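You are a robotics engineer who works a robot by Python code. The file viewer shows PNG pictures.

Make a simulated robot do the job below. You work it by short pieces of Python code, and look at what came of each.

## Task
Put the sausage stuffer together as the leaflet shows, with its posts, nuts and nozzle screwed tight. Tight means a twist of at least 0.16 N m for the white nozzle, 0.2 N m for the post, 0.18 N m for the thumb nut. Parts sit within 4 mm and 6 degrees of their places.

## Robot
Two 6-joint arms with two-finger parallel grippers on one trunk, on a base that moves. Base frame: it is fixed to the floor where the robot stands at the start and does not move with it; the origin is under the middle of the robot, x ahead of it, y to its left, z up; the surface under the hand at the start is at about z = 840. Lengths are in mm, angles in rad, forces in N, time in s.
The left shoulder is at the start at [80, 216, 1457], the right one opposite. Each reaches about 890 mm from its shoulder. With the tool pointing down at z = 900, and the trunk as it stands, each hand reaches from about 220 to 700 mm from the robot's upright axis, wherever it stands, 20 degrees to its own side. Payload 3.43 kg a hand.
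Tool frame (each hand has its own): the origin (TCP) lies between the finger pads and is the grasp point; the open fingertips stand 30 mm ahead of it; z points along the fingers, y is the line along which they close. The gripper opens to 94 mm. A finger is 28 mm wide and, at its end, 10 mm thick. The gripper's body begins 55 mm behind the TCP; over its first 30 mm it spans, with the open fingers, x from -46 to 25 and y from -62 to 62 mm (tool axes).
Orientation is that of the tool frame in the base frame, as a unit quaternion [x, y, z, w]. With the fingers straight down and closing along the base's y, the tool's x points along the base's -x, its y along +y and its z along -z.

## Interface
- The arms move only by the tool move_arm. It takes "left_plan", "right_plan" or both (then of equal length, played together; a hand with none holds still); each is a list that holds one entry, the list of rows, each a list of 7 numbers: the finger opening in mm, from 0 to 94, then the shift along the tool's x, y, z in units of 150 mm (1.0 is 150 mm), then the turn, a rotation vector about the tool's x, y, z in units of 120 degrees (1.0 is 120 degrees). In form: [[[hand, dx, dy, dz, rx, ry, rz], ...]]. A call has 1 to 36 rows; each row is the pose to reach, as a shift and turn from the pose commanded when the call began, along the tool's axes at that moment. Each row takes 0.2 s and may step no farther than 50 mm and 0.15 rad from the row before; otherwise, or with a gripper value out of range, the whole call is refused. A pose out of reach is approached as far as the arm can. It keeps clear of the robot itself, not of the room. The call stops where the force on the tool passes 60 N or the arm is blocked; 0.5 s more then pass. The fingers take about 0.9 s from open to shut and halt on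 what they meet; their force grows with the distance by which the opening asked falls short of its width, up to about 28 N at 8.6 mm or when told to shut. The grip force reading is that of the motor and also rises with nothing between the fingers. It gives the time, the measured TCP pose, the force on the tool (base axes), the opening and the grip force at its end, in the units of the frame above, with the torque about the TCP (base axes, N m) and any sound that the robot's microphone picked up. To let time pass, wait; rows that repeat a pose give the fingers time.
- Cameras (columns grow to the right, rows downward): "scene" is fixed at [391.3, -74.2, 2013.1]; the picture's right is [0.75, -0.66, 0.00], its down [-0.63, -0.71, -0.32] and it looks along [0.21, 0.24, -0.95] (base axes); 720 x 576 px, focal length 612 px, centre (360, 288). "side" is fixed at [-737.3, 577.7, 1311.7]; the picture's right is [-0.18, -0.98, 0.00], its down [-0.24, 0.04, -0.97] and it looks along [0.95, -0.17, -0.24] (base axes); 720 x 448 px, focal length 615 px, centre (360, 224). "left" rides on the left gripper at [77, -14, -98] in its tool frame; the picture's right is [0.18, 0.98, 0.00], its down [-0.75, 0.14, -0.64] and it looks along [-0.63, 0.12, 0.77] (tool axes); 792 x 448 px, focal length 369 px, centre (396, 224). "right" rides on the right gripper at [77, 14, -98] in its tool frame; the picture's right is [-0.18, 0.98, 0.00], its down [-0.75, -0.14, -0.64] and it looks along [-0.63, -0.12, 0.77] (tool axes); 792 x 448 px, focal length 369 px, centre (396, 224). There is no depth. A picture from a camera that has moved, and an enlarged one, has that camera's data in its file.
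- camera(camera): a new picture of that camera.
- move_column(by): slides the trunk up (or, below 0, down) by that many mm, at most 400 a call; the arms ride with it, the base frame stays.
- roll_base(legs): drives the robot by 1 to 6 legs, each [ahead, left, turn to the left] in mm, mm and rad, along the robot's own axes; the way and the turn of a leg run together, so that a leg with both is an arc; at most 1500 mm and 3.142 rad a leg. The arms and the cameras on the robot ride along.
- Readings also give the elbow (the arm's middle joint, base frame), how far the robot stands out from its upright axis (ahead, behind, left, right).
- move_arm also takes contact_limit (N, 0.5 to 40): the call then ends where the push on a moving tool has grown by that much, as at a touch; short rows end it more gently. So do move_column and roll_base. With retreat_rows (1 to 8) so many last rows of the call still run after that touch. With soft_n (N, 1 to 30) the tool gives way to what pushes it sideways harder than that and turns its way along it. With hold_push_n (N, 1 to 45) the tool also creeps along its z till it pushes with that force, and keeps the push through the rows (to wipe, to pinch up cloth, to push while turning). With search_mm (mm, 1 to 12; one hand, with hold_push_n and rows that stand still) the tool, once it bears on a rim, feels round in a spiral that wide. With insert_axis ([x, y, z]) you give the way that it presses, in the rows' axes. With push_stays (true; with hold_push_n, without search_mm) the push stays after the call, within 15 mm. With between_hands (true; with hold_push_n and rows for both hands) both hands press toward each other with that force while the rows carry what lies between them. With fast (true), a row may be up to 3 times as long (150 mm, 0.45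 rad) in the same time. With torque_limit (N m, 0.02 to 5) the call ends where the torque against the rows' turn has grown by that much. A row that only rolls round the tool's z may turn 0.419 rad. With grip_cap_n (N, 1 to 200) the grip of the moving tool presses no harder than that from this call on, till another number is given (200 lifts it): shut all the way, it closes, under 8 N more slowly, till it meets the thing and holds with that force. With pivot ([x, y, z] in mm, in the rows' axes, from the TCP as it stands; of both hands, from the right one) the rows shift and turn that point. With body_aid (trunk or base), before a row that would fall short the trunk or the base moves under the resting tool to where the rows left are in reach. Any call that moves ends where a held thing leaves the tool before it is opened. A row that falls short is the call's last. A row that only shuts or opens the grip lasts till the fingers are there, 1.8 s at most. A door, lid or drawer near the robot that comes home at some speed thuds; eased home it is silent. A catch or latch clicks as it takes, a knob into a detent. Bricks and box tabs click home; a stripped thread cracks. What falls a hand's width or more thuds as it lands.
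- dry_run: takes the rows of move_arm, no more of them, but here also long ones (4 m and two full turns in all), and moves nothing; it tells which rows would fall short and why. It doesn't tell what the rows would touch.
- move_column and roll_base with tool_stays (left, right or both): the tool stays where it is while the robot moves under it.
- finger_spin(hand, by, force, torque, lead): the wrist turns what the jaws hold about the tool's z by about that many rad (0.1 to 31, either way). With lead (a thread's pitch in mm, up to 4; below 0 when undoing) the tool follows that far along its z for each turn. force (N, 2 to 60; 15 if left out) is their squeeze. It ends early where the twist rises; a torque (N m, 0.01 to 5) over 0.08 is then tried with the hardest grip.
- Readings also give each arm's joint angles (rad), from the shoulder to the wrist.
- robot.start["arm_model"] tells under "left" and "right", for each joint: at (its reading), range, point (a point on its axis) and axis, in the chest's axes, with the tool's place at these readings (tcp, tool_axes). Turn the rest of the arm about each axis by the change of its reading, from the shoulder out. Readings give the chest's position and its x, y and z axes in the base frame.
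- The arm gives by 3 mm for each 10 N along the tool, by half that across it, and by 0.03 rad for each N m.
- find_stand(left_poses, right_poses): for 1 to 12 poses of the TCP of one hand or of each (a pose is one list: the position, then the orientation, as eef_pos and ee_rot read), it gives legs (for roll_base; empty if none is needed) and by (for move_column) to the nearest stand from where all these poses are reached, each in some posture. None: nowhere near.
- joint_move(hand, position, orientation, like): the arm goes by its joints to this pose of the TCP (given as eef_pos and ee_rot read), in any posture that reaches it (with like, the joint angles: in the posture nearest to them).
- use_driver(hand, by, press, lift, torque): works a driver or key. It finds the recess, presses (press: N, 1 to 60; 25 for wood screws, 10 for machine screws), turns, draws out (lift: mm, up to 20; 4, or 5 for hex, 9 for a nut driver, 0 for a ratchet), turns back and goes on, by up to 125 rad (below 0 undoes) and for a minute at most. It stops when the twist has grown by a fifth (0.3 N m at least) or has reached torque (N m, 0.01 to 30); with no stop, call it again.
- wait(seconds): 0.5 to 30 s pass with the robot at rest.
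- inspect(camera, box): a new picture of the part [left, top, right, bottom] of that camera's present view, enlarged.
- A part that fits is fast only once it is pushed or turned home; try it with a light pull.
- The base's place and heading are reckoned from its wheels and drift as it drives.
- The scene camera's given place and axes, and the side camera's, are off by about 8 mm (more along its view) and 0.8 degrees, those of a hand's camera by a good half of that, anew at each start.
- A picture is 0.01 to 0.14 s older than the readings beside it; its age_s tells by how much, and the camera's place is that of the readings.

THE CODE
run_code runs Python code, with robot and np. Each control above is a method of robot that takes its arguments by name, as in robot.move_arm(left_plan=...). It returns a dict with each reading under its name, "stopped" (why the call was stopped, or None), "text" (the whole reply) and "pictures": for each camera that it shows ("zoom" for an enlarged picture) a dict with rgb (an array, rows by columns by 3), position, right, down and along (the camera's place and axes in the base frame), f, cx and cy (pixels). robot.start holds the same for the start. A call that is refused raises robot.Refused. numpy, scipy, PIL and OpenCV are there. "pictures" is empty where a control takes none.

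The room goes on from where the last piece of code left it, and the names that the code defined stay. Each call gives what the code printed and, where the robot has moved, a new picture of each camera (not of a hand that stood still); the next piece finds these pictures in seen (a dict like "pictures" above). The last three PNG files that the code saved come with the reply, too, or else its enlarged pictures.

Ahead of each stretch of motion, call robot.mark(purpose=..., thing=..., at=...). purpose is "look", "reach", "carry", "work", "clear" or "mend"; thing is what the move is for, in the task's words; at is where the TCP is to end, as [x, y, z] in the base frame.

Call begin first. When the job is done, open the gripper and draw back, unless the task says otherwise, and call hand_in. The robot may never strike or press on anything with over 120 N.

Request:
begin()

```text
The code runs in /workdir/runs/start0.
t: 0.0
left_eef_pos: [243.0, 703.5, 998.2]
left_ee_rot: [0.0, 1.0, 0.0, -0.001]
left_contact_force: [-0.3, -0.2, 0.6]
left_moment: [0.0, 0.01, -0.01]
left_grip_width: 94.3
left_grip_force: 0.1
left_joint angles: [1.25, 0.475, 0.0, 1.377, 0.0, -1.852, -1.25]
left_elbow: [143.0, 404.5, 1149.0]
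right_eef_pos: [645.7, 14.2, 1116.0]
right_ee_rot: [0.0, 1.0, 0.001, 0.0]
right_contact_force: [-1.2, -0.1, 0.4]
right_moment: [0.02, -0.04, 0.0]
right_grip_width: 94.2
right_grip_force: 0.2
right_joint angles: [-0.386, 0.862, 0.0, 1.052, 0.0, -1.915, 0.386]
right_elbow: [355.7, -100.7, 1251.1]
trunk travel left (down, up): [-788.0, 52.0]
robot x, y, heading: [1.2, 1.1, -0.002]
stands out: [696.0, 332.0, 765.0, 306.0]
chest position: [1.2, -0.6, 1456.9]
chest axes: [[1.0, 0.0, -0.0002], [0.0, 1.0, -0.0002], [0.0002, 0.0002, 1.0]]
at 0 s; pictures: scene, right, left, side
```

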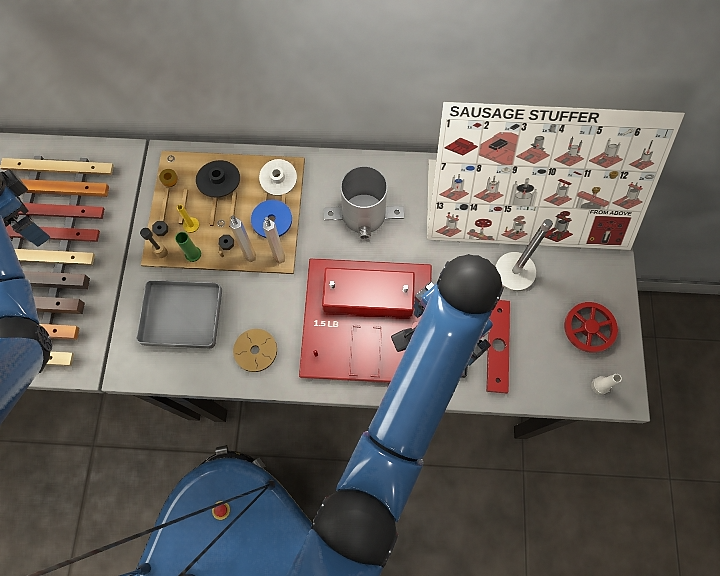

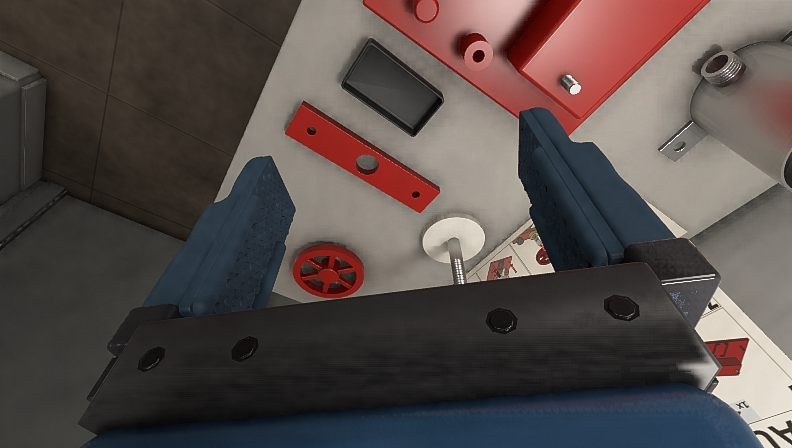

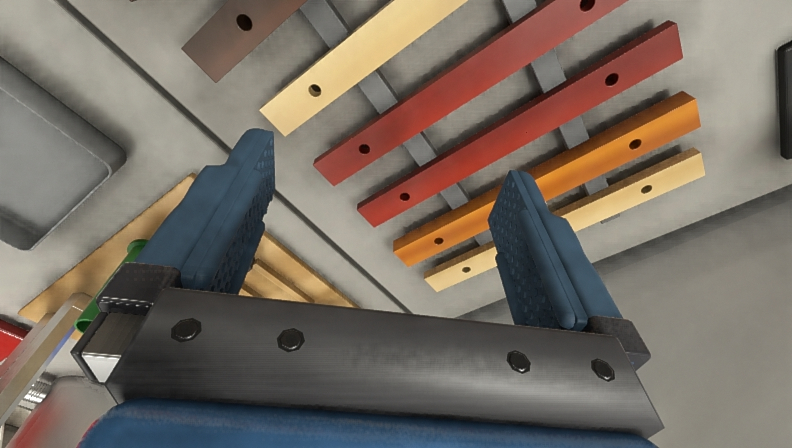

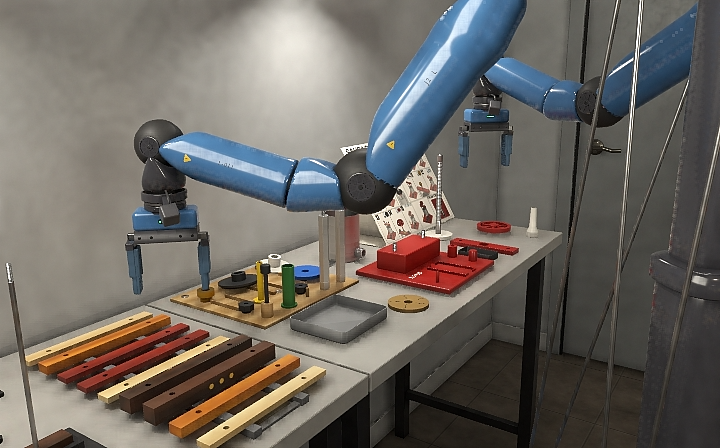

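```python
from PIL import Image
import os
def zoom(cam, box, name=None):
    r = robot.inspect(camera=cam, box=box)
    p = r['pictures']['zoom']
    if name: Image.fromarray(p['rgb']).save(name)
    return p
z=zoom('scene',[425,95,690,255],'leaf.png')
print(z['rgb'].shape, {k:v for k,v in z.items() if k!='rgb'})
z=zoom('scene',[130,140,320,290],'board.png')
z=zoom('scene',[290,150,640,410],'base.png')
print(robot.start.keys())
print(robot.start['arm_model'])
```

```text
(576, 720, 3) {'position': array([ 391.3,  -74.2, 2013.1]), 'right': array([ 0.7508, -0.6606,  0.    ]), 'down': array([-0.6266, -0.7121, -0.3168]), 'along': array([ 0.2093,  0.2379, -0.9485]), 'f': 1664.2, 'cx': -176.6, 'cy': 595.0, 'age_s': 0.075}
dict_keys(['stopped', 'text', 't', 'left_eef_pos', 'left_ee_rot', 'left_contact_force', 'left_moment', 'left_grip_width', 'left_grip_force', 'left_joint angles', 'left_elbow', 'right_eef_pos', 'right_ee_rot', 'right_contact_force', 'right_moment', 'right_grip_width', 'right_grip_force', 'right_joint angles', 'right_elbow', 'trunk travel left (down, up)', 'robot x, y, heading', 'stands out', 'chest position', 'chest axes', 'pictures', 'arm_model'])
{'left': {'at': [1.25, 0.47456, 0.0, 1.37741, 0.0, -1.85179, -1.25], 'range': [[-1.8675, 1.8675], [-1.15192, 2.16421], [0.0, 0.0], [0.03491, 2.56563], [-2.86234, 2.86234], [-2.00713, 2.00713], [-3.00197, 3.00197]], 'point': [[79.6, 215.4, 102.1], [79.7, 215.4, 0.3], [95.4, 262.5, -96.4], [142.3, 403.8, -305.2], [176.4, 506.2, -312.5], [241.8, 703.1, -252.6], [241.8, 703.1, -322.6]], 'axis': [[-0.0002, -0.0002, 1.0], [0.949, -0.3154, 0.0002], [0.0, 0.0, 0.0], [0.949, -0.3154, 0.0002], [-0.303, -0.9117, -0.2776], [0.949, -0.3154, 0.0001], [-0.0002, -0.0002, 1.0]], 'slides': [False, False, False, False, False, False,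 False], 'tcp': [241.8, 703.1, -457.6], 'tool_axes': [[-1.0, 0.0, -0.0002], [0.0, 1.0, 0.0002], [0.0002, 0.0002, -1.0]]}, 'right': {'at': [-0.38572, 0.86202, 0.0, 1.05313, 0.0, -1.91515, 0.38572], 'range': [[-1.8675, 1.8675], [-1.15192, 2.16421], [0.0, 0.0], [0.03491, 2.56563], [-2.86234, 2.86234], [-2.00713, 2.00713], [-3.00197, 3.00197]], 'point': [[79.6, -215.9, 102.1], [79.7, -215.9, 0.2], [156.2, -184.8, -70.6], [357.0, -103.3, -207.6], [457.2, -62.6, -208.1], [645.5, 13.9, -135.1], [645.5, 13.9, -205.1]], 'axis': [[0.0002, 0.0002, -1.0], [0.3762, -0.9265, -0.0001], [0.0, 0.0, 0.0], [0.3762, -0.9265, -0.0001], [0.8721, 0.3541, 0.3378], [0.3762, -0.9265, 0.0], [0.0002, 0.0001, -1.0]], 'slides': [False, False, False, False, False, False, False], 'tcp': [645.5, 13.9, -340.1], 'tool_axes': [[-1.0, 0.0, -0.0002], [0.0, 1.0, 0.0001], [0.0002, 0.0001, -1.0]]}}
at 0 s; pictures: leaf.png, board.png, base.png
```

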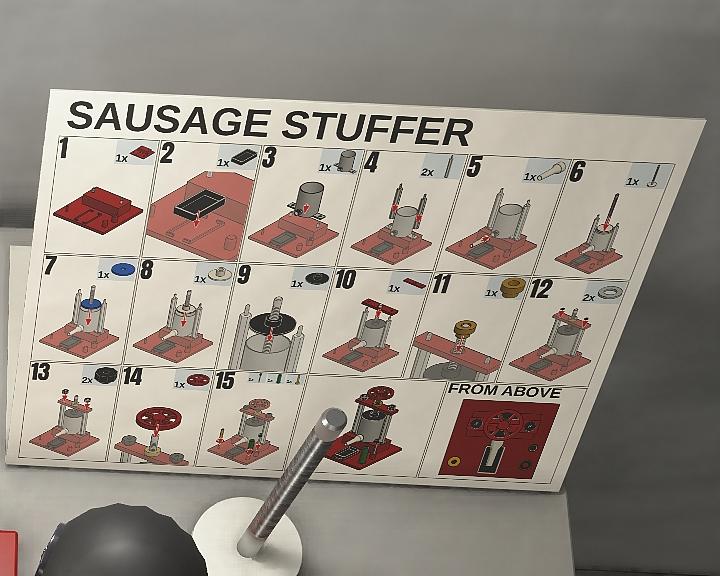

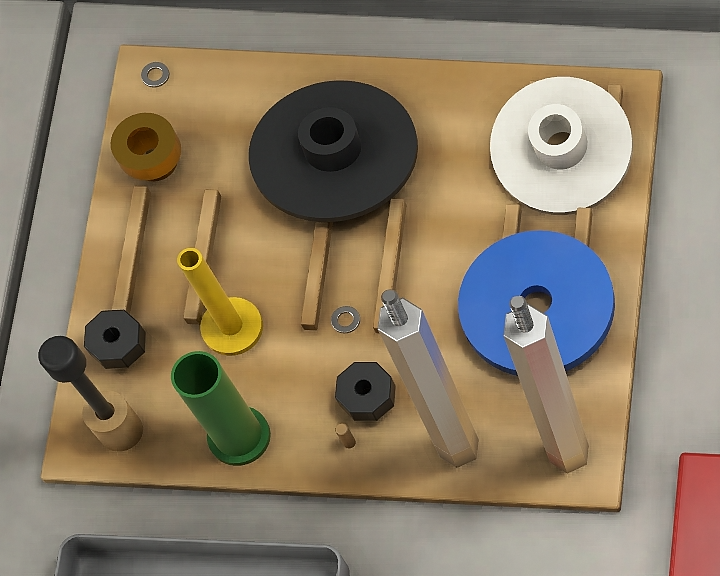

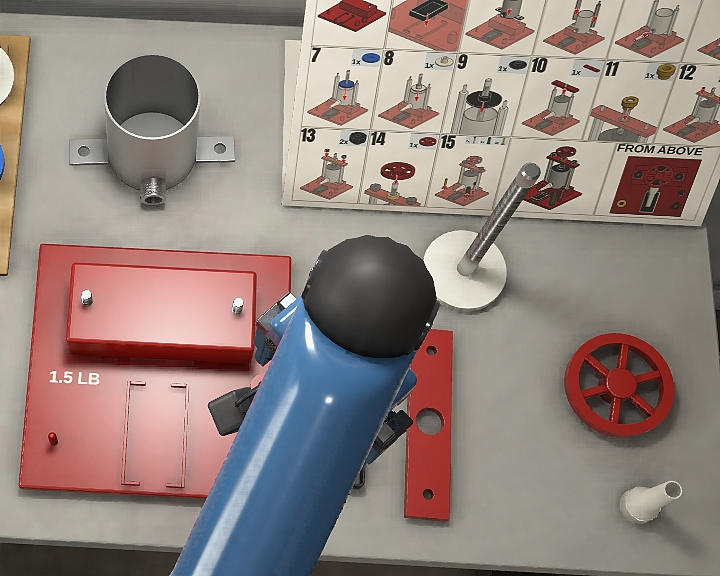

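```python
z=zoom('scene',[440,115,560,165],'l1.png')
z=zoom('scene',[560,120,680,175],'l2.png')
z=zoom('scene',[434,155,554,208],'l3.png')
```

```text
at 0 s; pictures: l1.png, l2.png, l3.png
```

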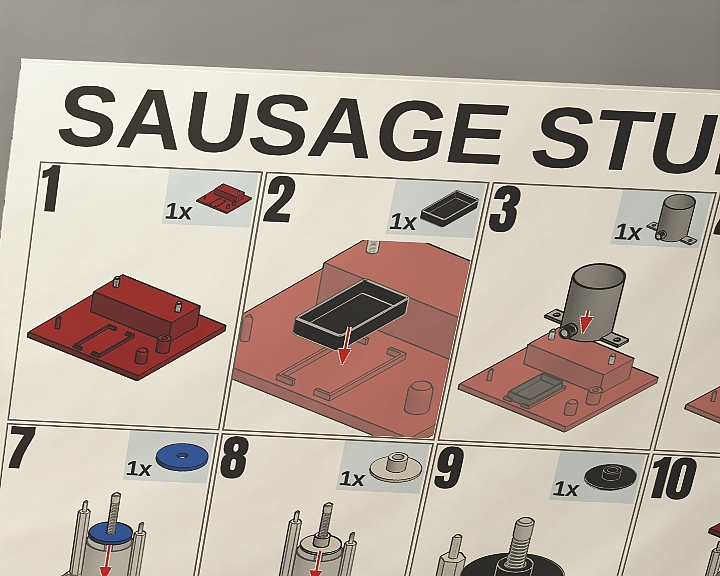

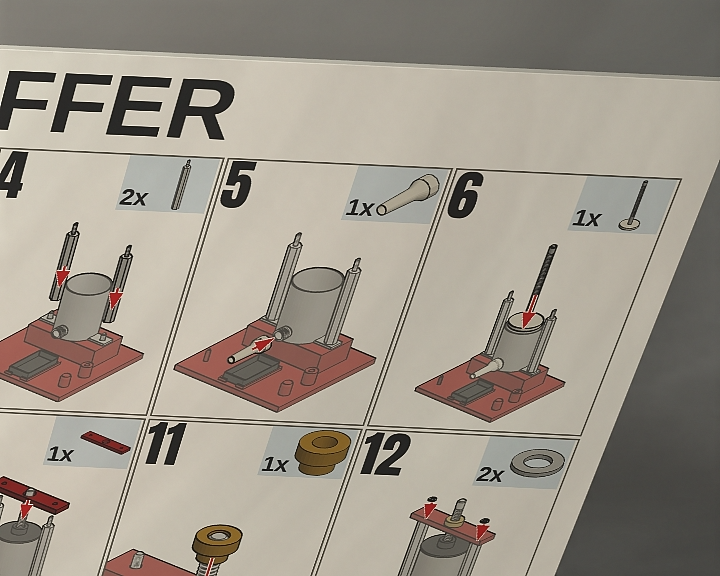

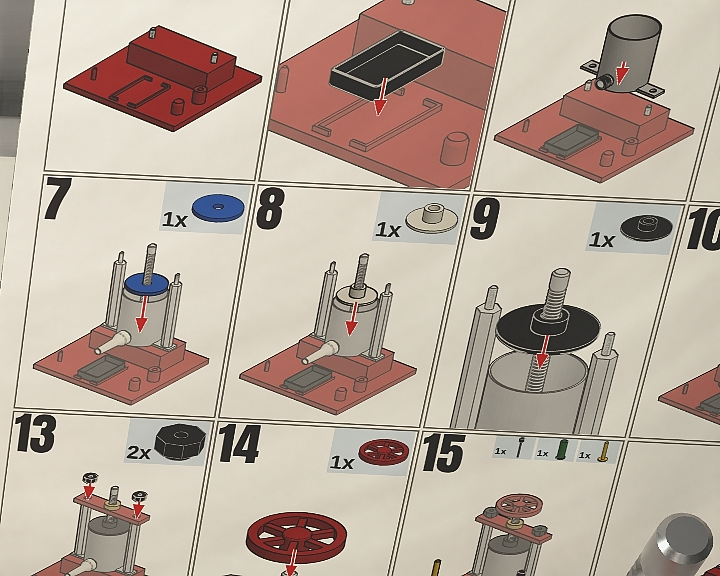

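```python
z=zoom('scene',[545,162,665,215],'l1.png')
z=zoom('scene',[430,195,550,250],'l2.png')
z=zoom('scene',[535,200,655,255],'l3.png')
```

```text
at 0 s; pictures: l1.png, l2.png, l3.png
```

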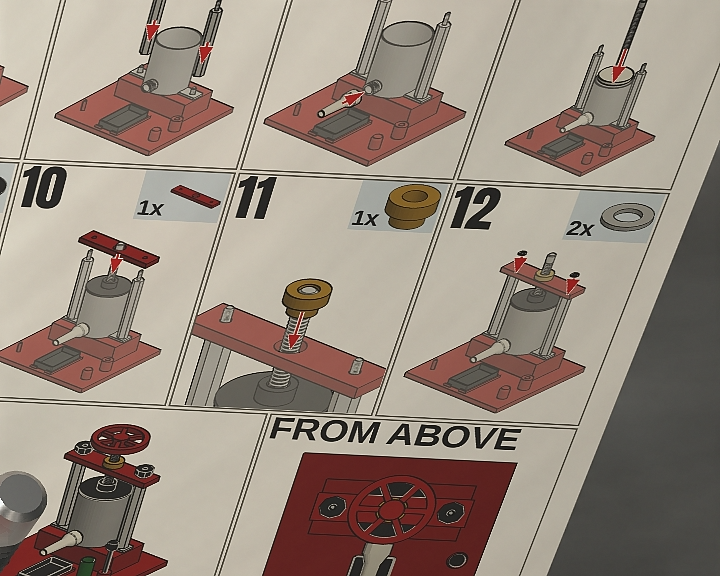

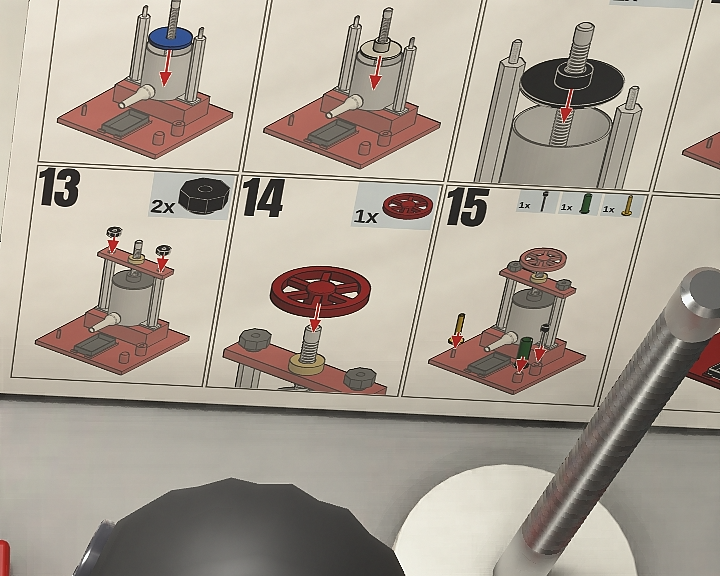

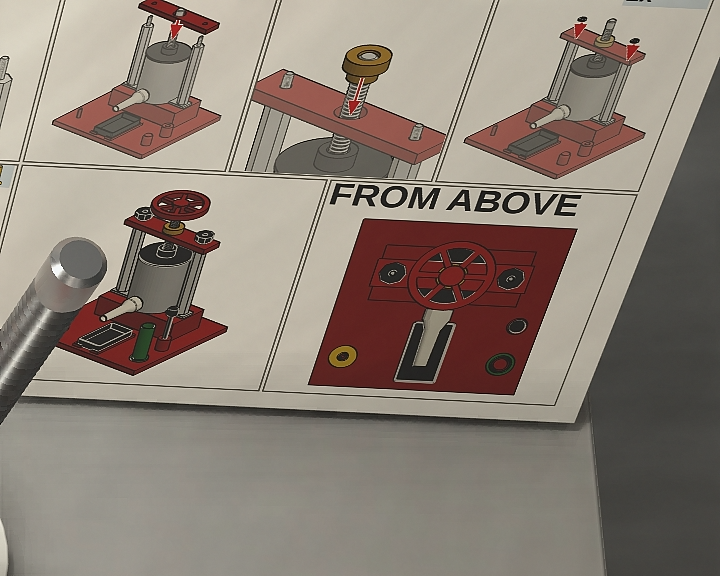

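```python
import time
z=zoom('side',[160,230,360,340],'l1.png')
z=zoom('side',[340,190,560,310],'l2.png')
z=zoom('right',[270,0,620,230],'l3.png')
for k,v in robot.start['pictures'].items(): print(k,{a:b for a,b in v.items() if a!='rgb'})
```

```text
scene {'position': array([ 391.3,  -74.2, 2013.1]), 'right': array([ 0.7508, -0.6606,  0.    ]), 'down': array([-0.6266, -0.7121, -0.3168]), 'along': array([ 0.2093,  0.2379, -0.9485]), 'f': 612.5, 'cx': 360.0, 'cy': 288.0, 'age_s': 0.075}
right {'position': array([ 569.3,   28.7, 1214.5]), 'right': array([ 1.839e-01,  9.829e-01, -1.000e-04]), 'down': array([ 0.7537, -0.1409,  0.642 ]), 'along': array([ 0.631 , -0.1182, -0.7667]), 'f': 369.2, 'cx': 396.0, 'cy': 224.0, 'age_s': 0.048}
left {'position': array([ 166.2,  689. , 1096. ]), 'right': array([-1.834e-01,  9.830e-01, -3.000e-04]), 'down': array([0.7541, 0.1408, 0.6416]), 'along': array([ 0.6307,  0.1174, -0.7671]), 'f': 369.2, 'cx': 396.0, 'cy': 224.0, 'age_s': 0.036}
side {'position': array([-737.3,  577.7, 1311.7]), 'right': array([-0.1802, -0.9836,  0.    ]), 'down': array([-0.2361,  0.0433, -0.9708]), 'along': array([ 0.9549, -0.175 , -0.24  ]), 'f': 615.4, 'cx': 360.0, 'cy': 224.0, 'age_s': 0.065}
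at 0 s; pictures: l1.png, l2.png, l3.png
```

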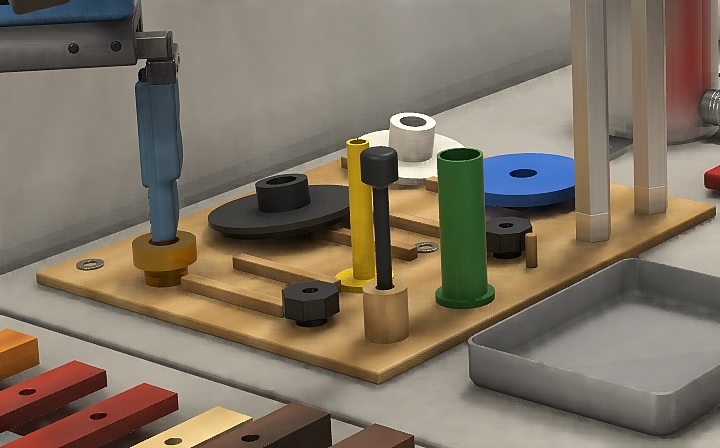

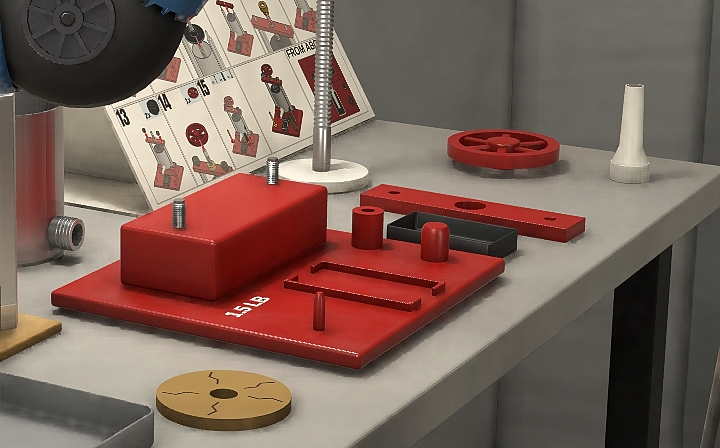

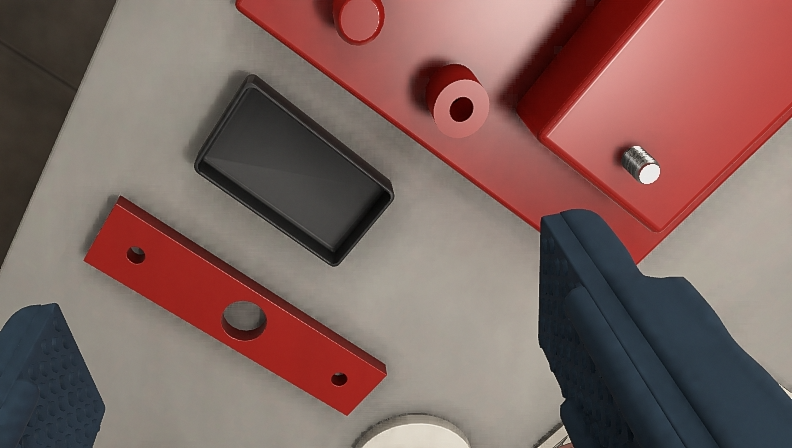

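```python
import cv2, pickle, copy
from scipy.spatial.transform import Rotation as Rot
from scipy.optimize import least_squares
np.set_printoptions(precision=2, suppress=True, linewidth=160)
S0=robot.start
def camR(p): 
    M=np.array([p['right'],p['down'],p['along']]).T
    U,_,Vt=np.linalg.svd(M); return U@Vt
def ray(p,u,v):
    d=camR(p)@np.array([(u-p['cx'])/p['f'],(v-p['cy'])/p['f'],1.0]); return d/np.linalg.norm(d)
def hit(p,u,v,z):
    d=ray(p,u,v); o=np.array(p['position']); return o+d*(z-o[2])/d[2]
def proj(p,P):
    q=(np.atleast_2d(P)-p['position'])@camR(p)
    r=np.c_[p['cx']+p['f']*q[:,0]/q[:,2],p['cy']+p['f']*q[:,1]/q[:,2]]
    return r[0] if np.ndim(P)==1 else r
def tri(obs):
    A=np.zeros((3,3));b=np.zeros(3)
    for p,u,v in obs:
        d=ray(p,u,v);M=np.eye(3)-np.outer(d,d);A+=M;b+=M@p['position']
    X=np.linalg.solve(A,b)
    return X,[np.linalg.norm(np.cross(X-p['position'],ray(p,u,v))) for p,u,v in obs]
sc=S0['pictures']['scene']; sd=S0['pictures']['side']
for n,(u,v,z) in dict(tabFL=(103,391,840),tabFR=(650,421,840),tabBL=(148,141,840),baseFL=(300,377,850),baseBL=(309,259,850),baseBR=(431,264,850),studL=(332,284,900),studR=(405,288,900),cyl=(364,214,843),piston=(517,271,848),bar=(499,346,850),wheel=(591,327,860),noz=(603,385,845),bdBL=(161,152,846),bdBR=(304,157,846),bdFL=(141,266,846),bdFR=(294,273,846)).items():
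    print(n,hit(sc,u,v,z))
Z={}
Z['sc_base']=zoom('scene',[290,250,450,390],'l1.png')
Z['sd_base']=zoom('side',[350,215,510,305],'l2.png')
Z['r_all']=zoom('right',[270,0,792,295],'l3.png')
```

```text
tabFL [144.1 388.7 840. ]
tabFR [ 885.64 -338.88  840.  ]
tabBL [525.49 782.86 840.  ]
baseFL [443.57 158.65 850.  ]
baseBL [611.13 332.71 850.  ]
baseBR [789.97 160.88 850.  ]
studL [601.88 246.54 900.  ]
studR [701.63 147.99 900.  ]
cyl [763.95 336.63 843.  ]
piston [910.94  35.28 848.  ]
bar [772.06 -49.81 850.  ]
wheel [ 929.99 -141.59  860.  ]
noz [ 868.41 -234.42  845.  ]
bdBL [530.16 737.32 846.  ]
bdBR [755.25 522.86 846.  ]
bdFL [345.65 548.06 846.  ]
bdFR [569.61 330.85 846.  ]
at 0 s; pictures: l1.png, l2.png, l3.png
```

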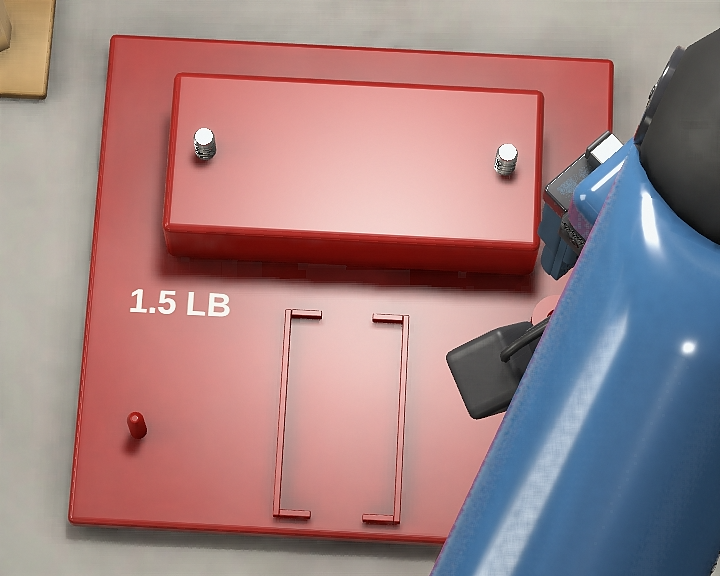

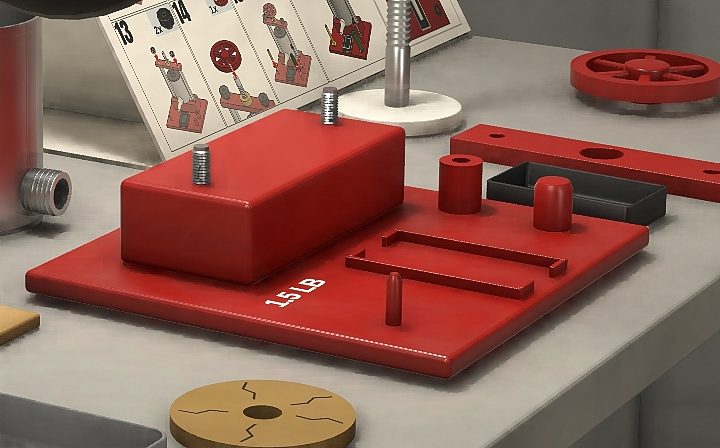

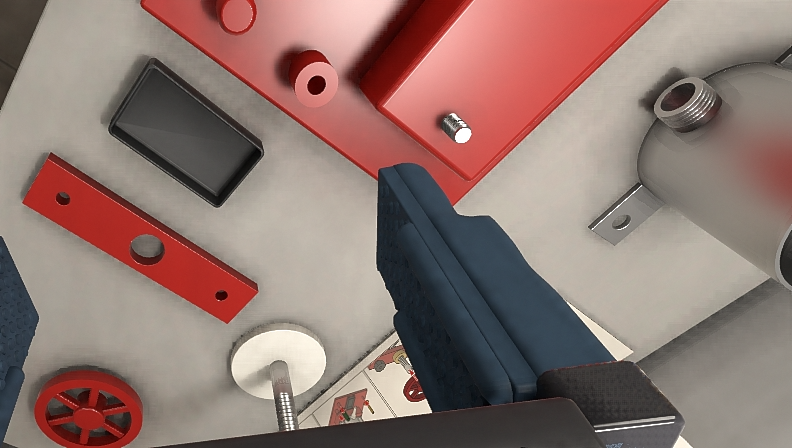

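```python
SIZE={'scene':(720,576),'side':(720,448),'left':(792,448),'right':(792,448)}
def hires(cam,box=None,k=6):
    W,H=SIZE[cam]
    if box is None: box=[0,0,W,H]
    tw,th=W/k,H/k
    nx=int(np.ceil((box[2]-box[0])/(tw*0.96)-1e-6)); ny=int(np.ceil((box[3]-box[1])/(th*0.96)-1e-6))
    OW,OH=int(round((box[2]-box[0])*k)),int(round((box[3]-box[1])*k))
    out=np.zeros((OH,OW,3),np.uint8); P=None
    xs=np.linspace(box[0],box[2]-tw,nx) if nx>1 else [min(max((box[0]+box[2]-tw)/2,0),W-tw)]
    ys=np.linspace(box[1],box[3]-th,ny) if ny>1 else [min(max((box[1]+box[3]-th)/2,0),H-th)]
    f0={'scene':612.5,'side':615.4,'left':369.2,'right':369.2}[cam]
    F=f0*k; CX=(W/2-box[0])*k; CY=(H/2-box[1])*k
    for y in ys:
        for x in xs:
            t=robot.inspect(camera=cam,box=[float(x),float(y),float(x+tw),float(y+th)])['pictures']['zoom']
            s=F/t['f']
            M=np.array([[s,0,CX-s*t['cx']+0.5*s-0.5],[0,s,CY-s*t['cy']+0.5*s-0.5]])
            w=cv2.warpAffine(t['rgb'],M,(OW,OH),flags=cv2.INTER_CUBIC,borderMode=cv2.BORDER_REPLICATE)
            m=cv2.warpAffine(np.ones(t['rgb'].shape[:2],np.uint8),M,(OW,OH),flags=cv2.INTER_NEAREST)>0
            out[m]=w[m]; P=t
    return dict(rgb=out,position=P['position'],right=P['right'],down=P['down'],along=P['along'],f=F,cx=CX,cy=CY,cam=cam)
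def crop(p,box,s=1.0):
    x0,y0,x1,y1=[int(round(b)) for b in box]
    H,W=p['rgb'].shape[:2]
    M=np.array([[s,0,-x0*s+0.5*s-0.5],[0,s,-y0*s+0.5*s-0.5]])
    src=p['rgb'] if s>=0.9 else cv2.GaussianBlur(p['rgb'],(0,0),0.4/s)
    im=cv2.warpAffine(src,M,(int((x1-x0)*s),int((y1-y0)*s)),flags=cv2.INTER_CUBIC)
    q=dict(p); q['rgb']=im; q['f']=p['f']*s; q['cx']=(p['cx']-x0)*s; q['cy']=(p['cy']-y0)*s
    return q
def save(p,name): Image.fromarray(p['rgb'] if isinstance(p,dict) else p).save(name)
t0=time.time()
HS=hires('scene',[100,130,680,430]); print(time.time()-t0)
HD=hires('side',[150,140,570,360]); print(time.time()-t0)
HR=hires('right',k=3); HL=hires('left',k=3); print(time.time()-t0)
print(HS['rgb'].shape,HD['rgb'].shape,HR['rgb'].shape)
A1=crop(HS,[200,100,1300,900]); save(A1,'l1.png')
A2=crop(HD,[80,380,1280,1130]); save(A2,'l2.png')
```

```text
52.96604585647583
78.06386399269104
116.11471056938171
(1800, 3480, 3) (1320, 2520, 3) (1344, 2376, 3)
at 0 s; pictures: l1.png, l2.png
```

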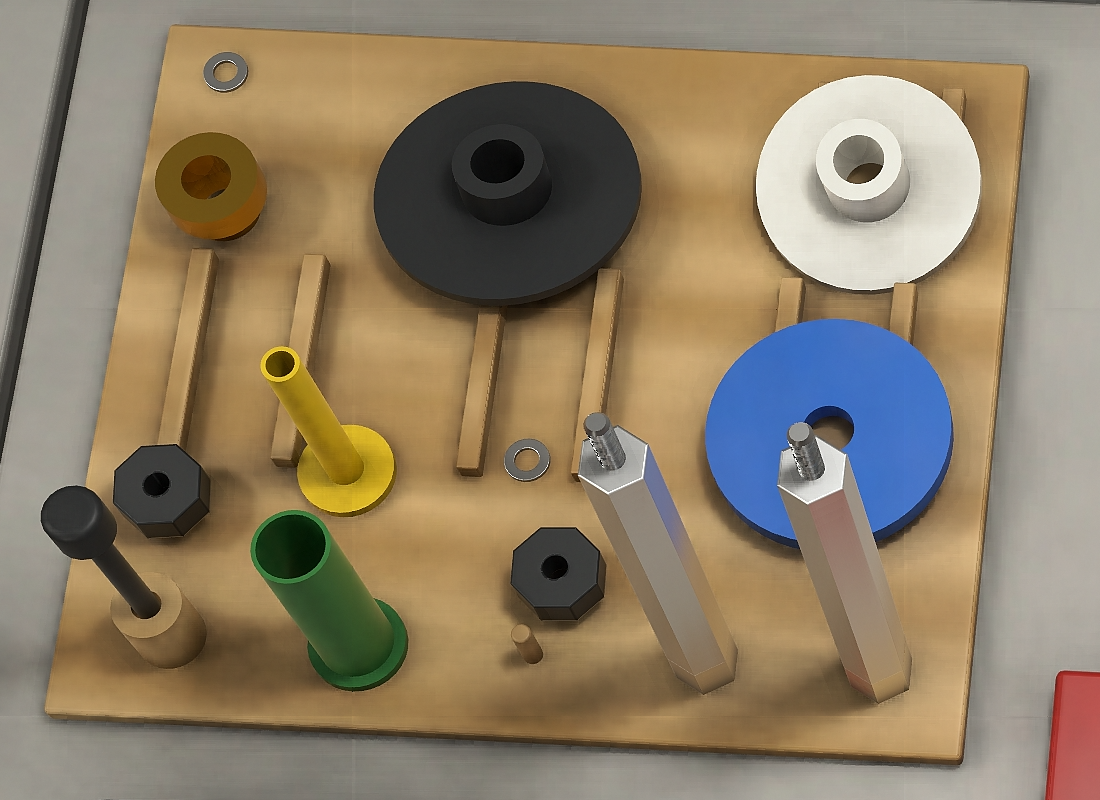

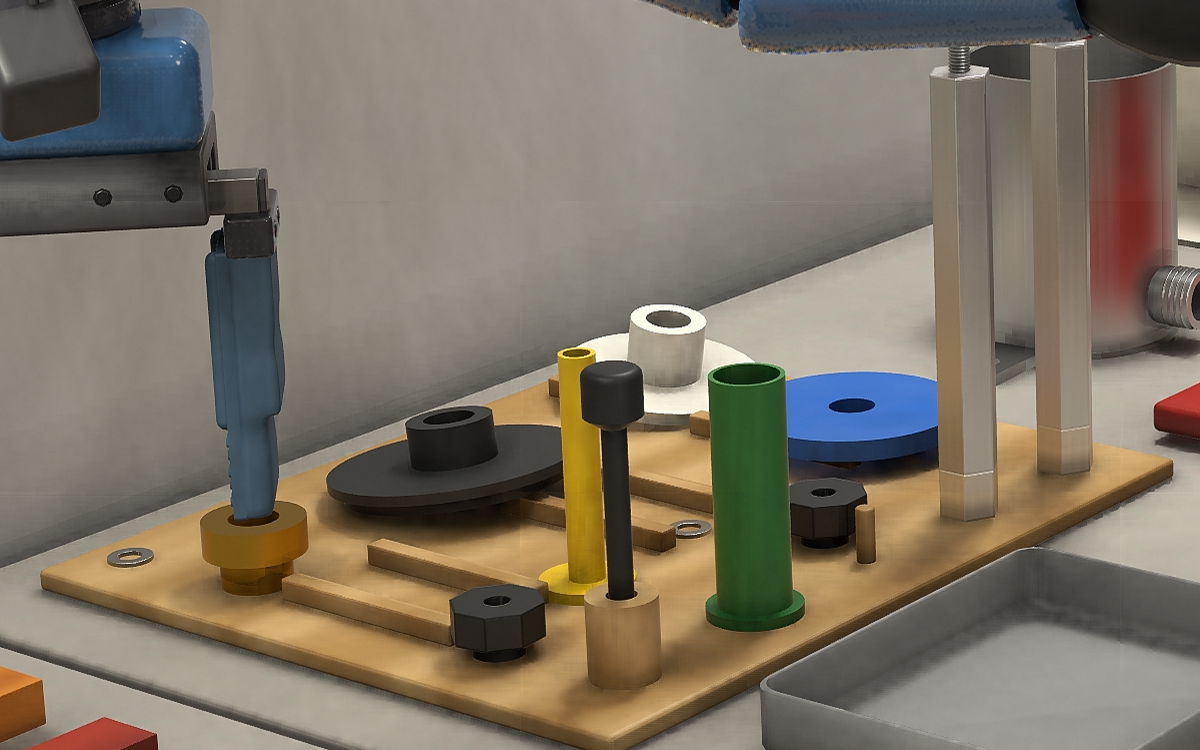

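```python
B1=crop(HS,[1150,150,2250,1550]); save(B1,'l1.png')
B2=crop(HD,[1120,330,2420,1130]); save(B2,'l2.png')
B3=crop(HS,[2250,450,3350,1750]); save(B3,'l3.png')
```

```text
at 0 s; pictures: l1.png, l2.png, l3.png
```

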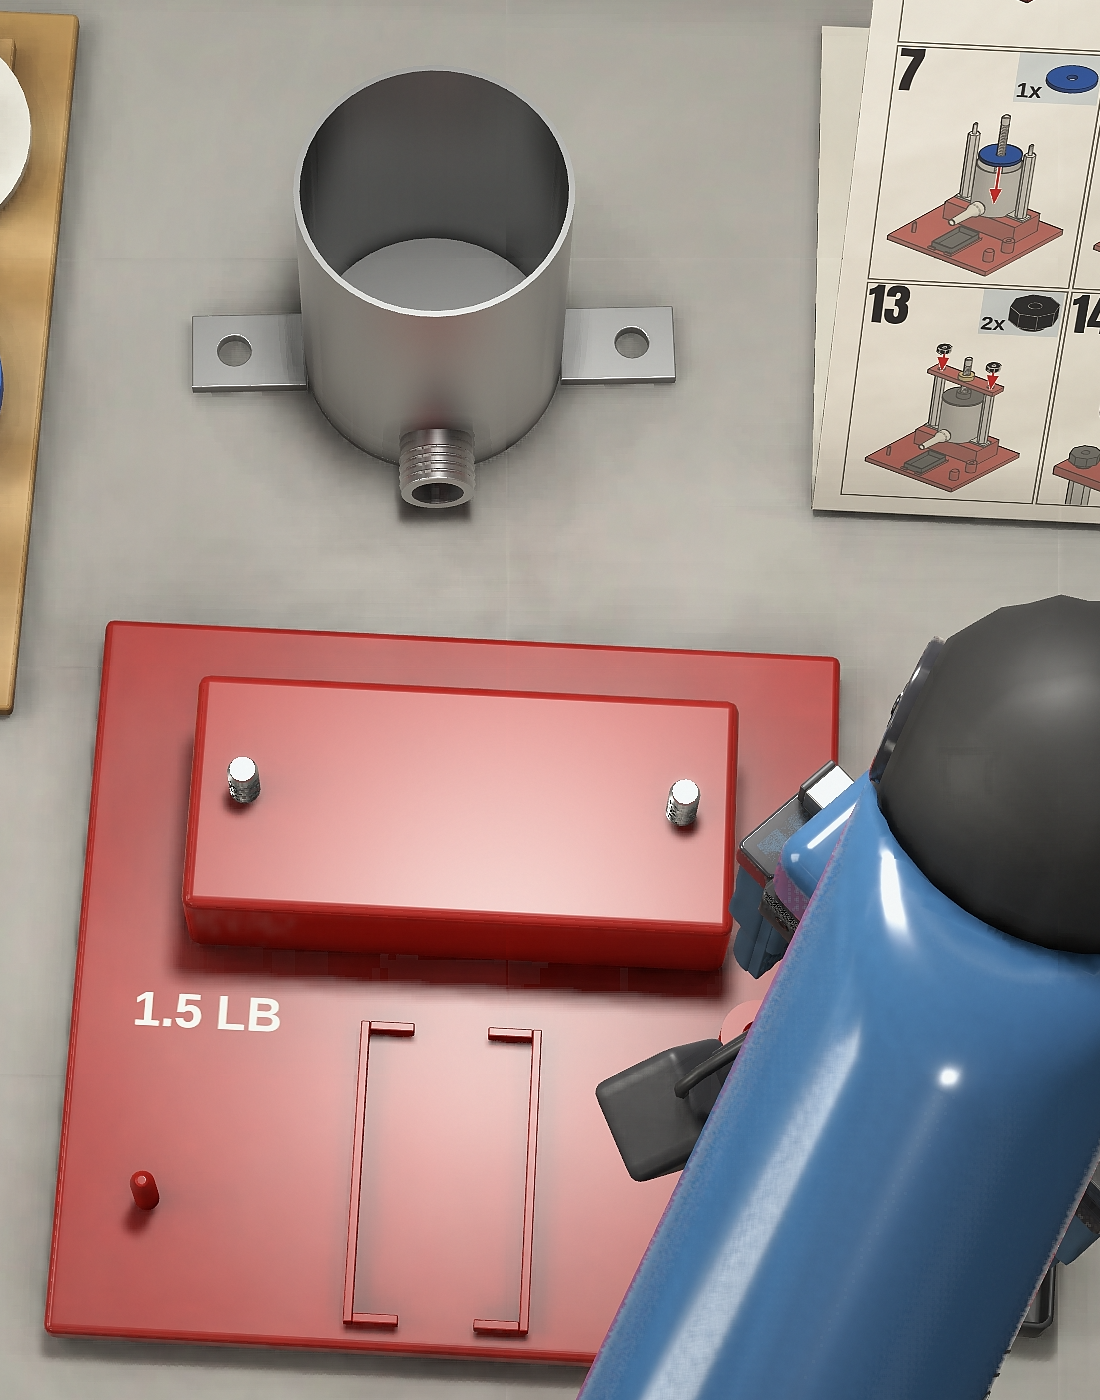

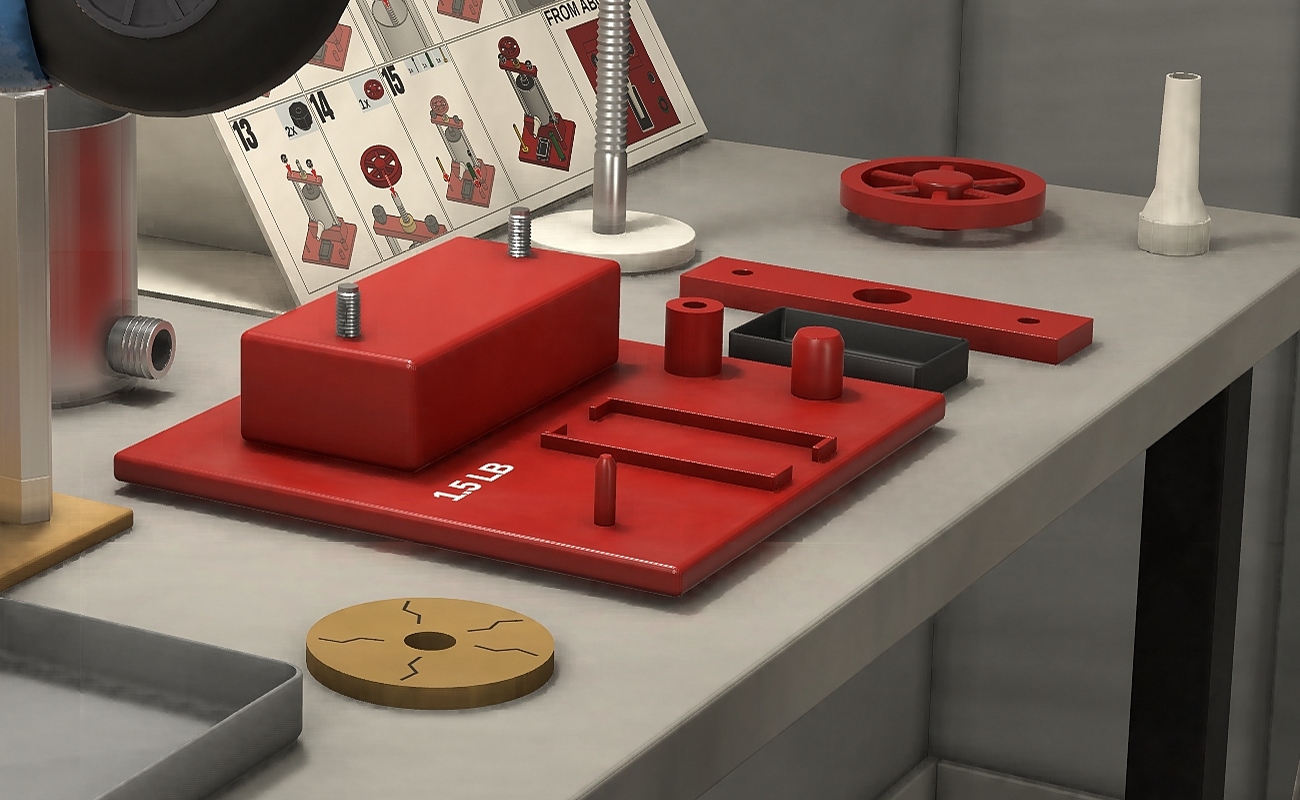

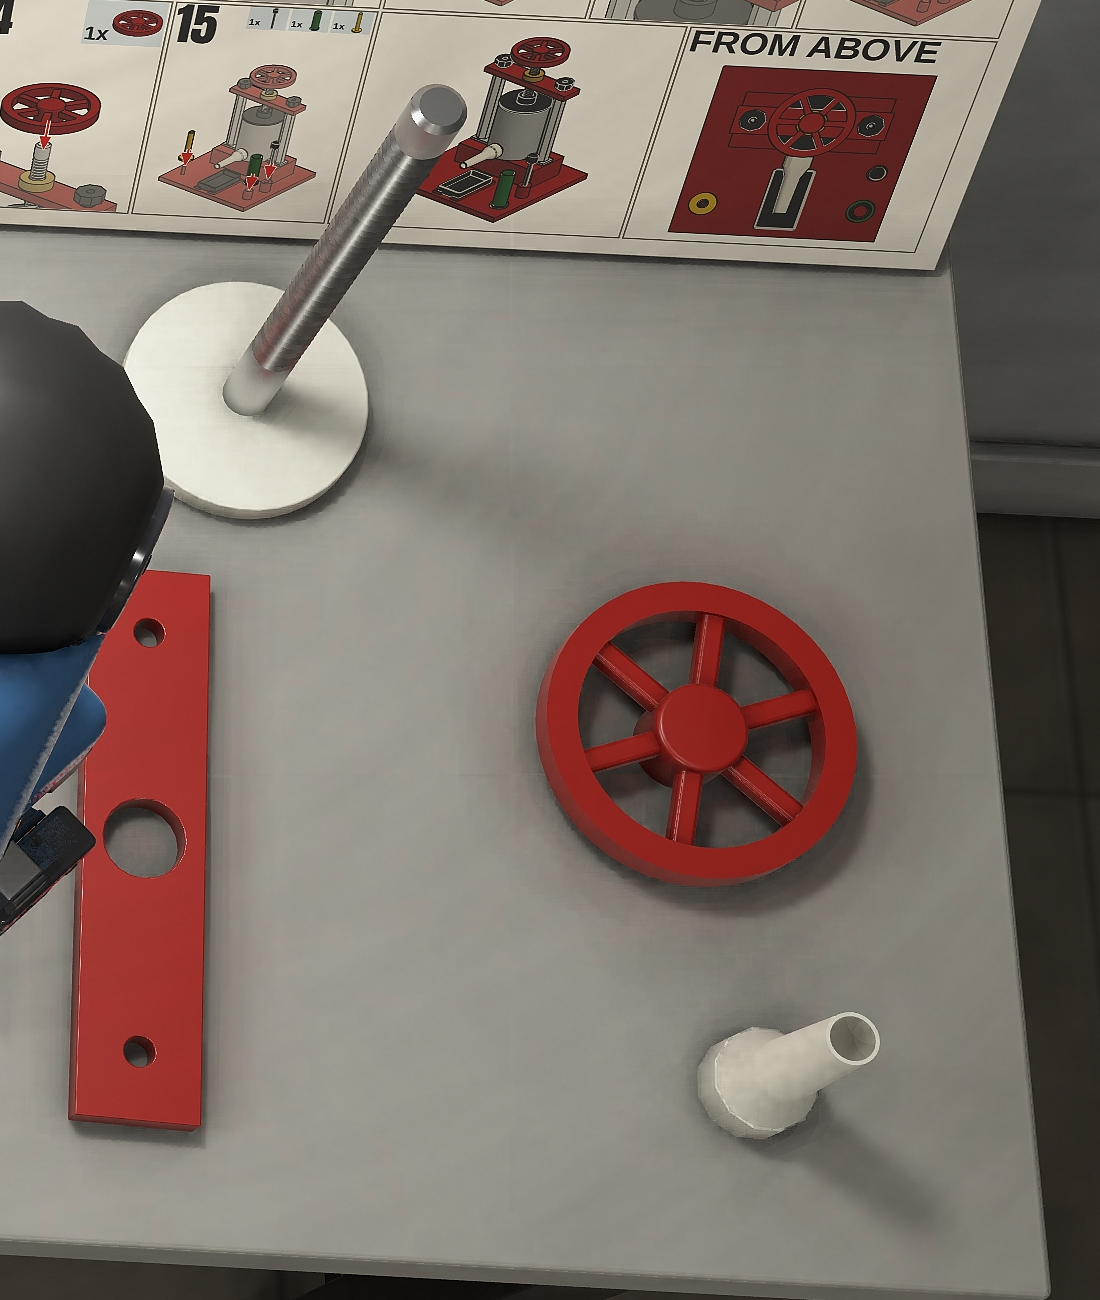

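```python
C1=crop(HR,[780,0,1880,950]); save(C1,'l1.png')
C2=crop(HR,[1476,0,2376,700]); save(C2,'l2.png')
C3=crop(HL,[0,0,2376,1344],0.6); save(C3,'l3.png')
```

```text
at 0 s; pictures: l1.png, l2.png, l3.png
```

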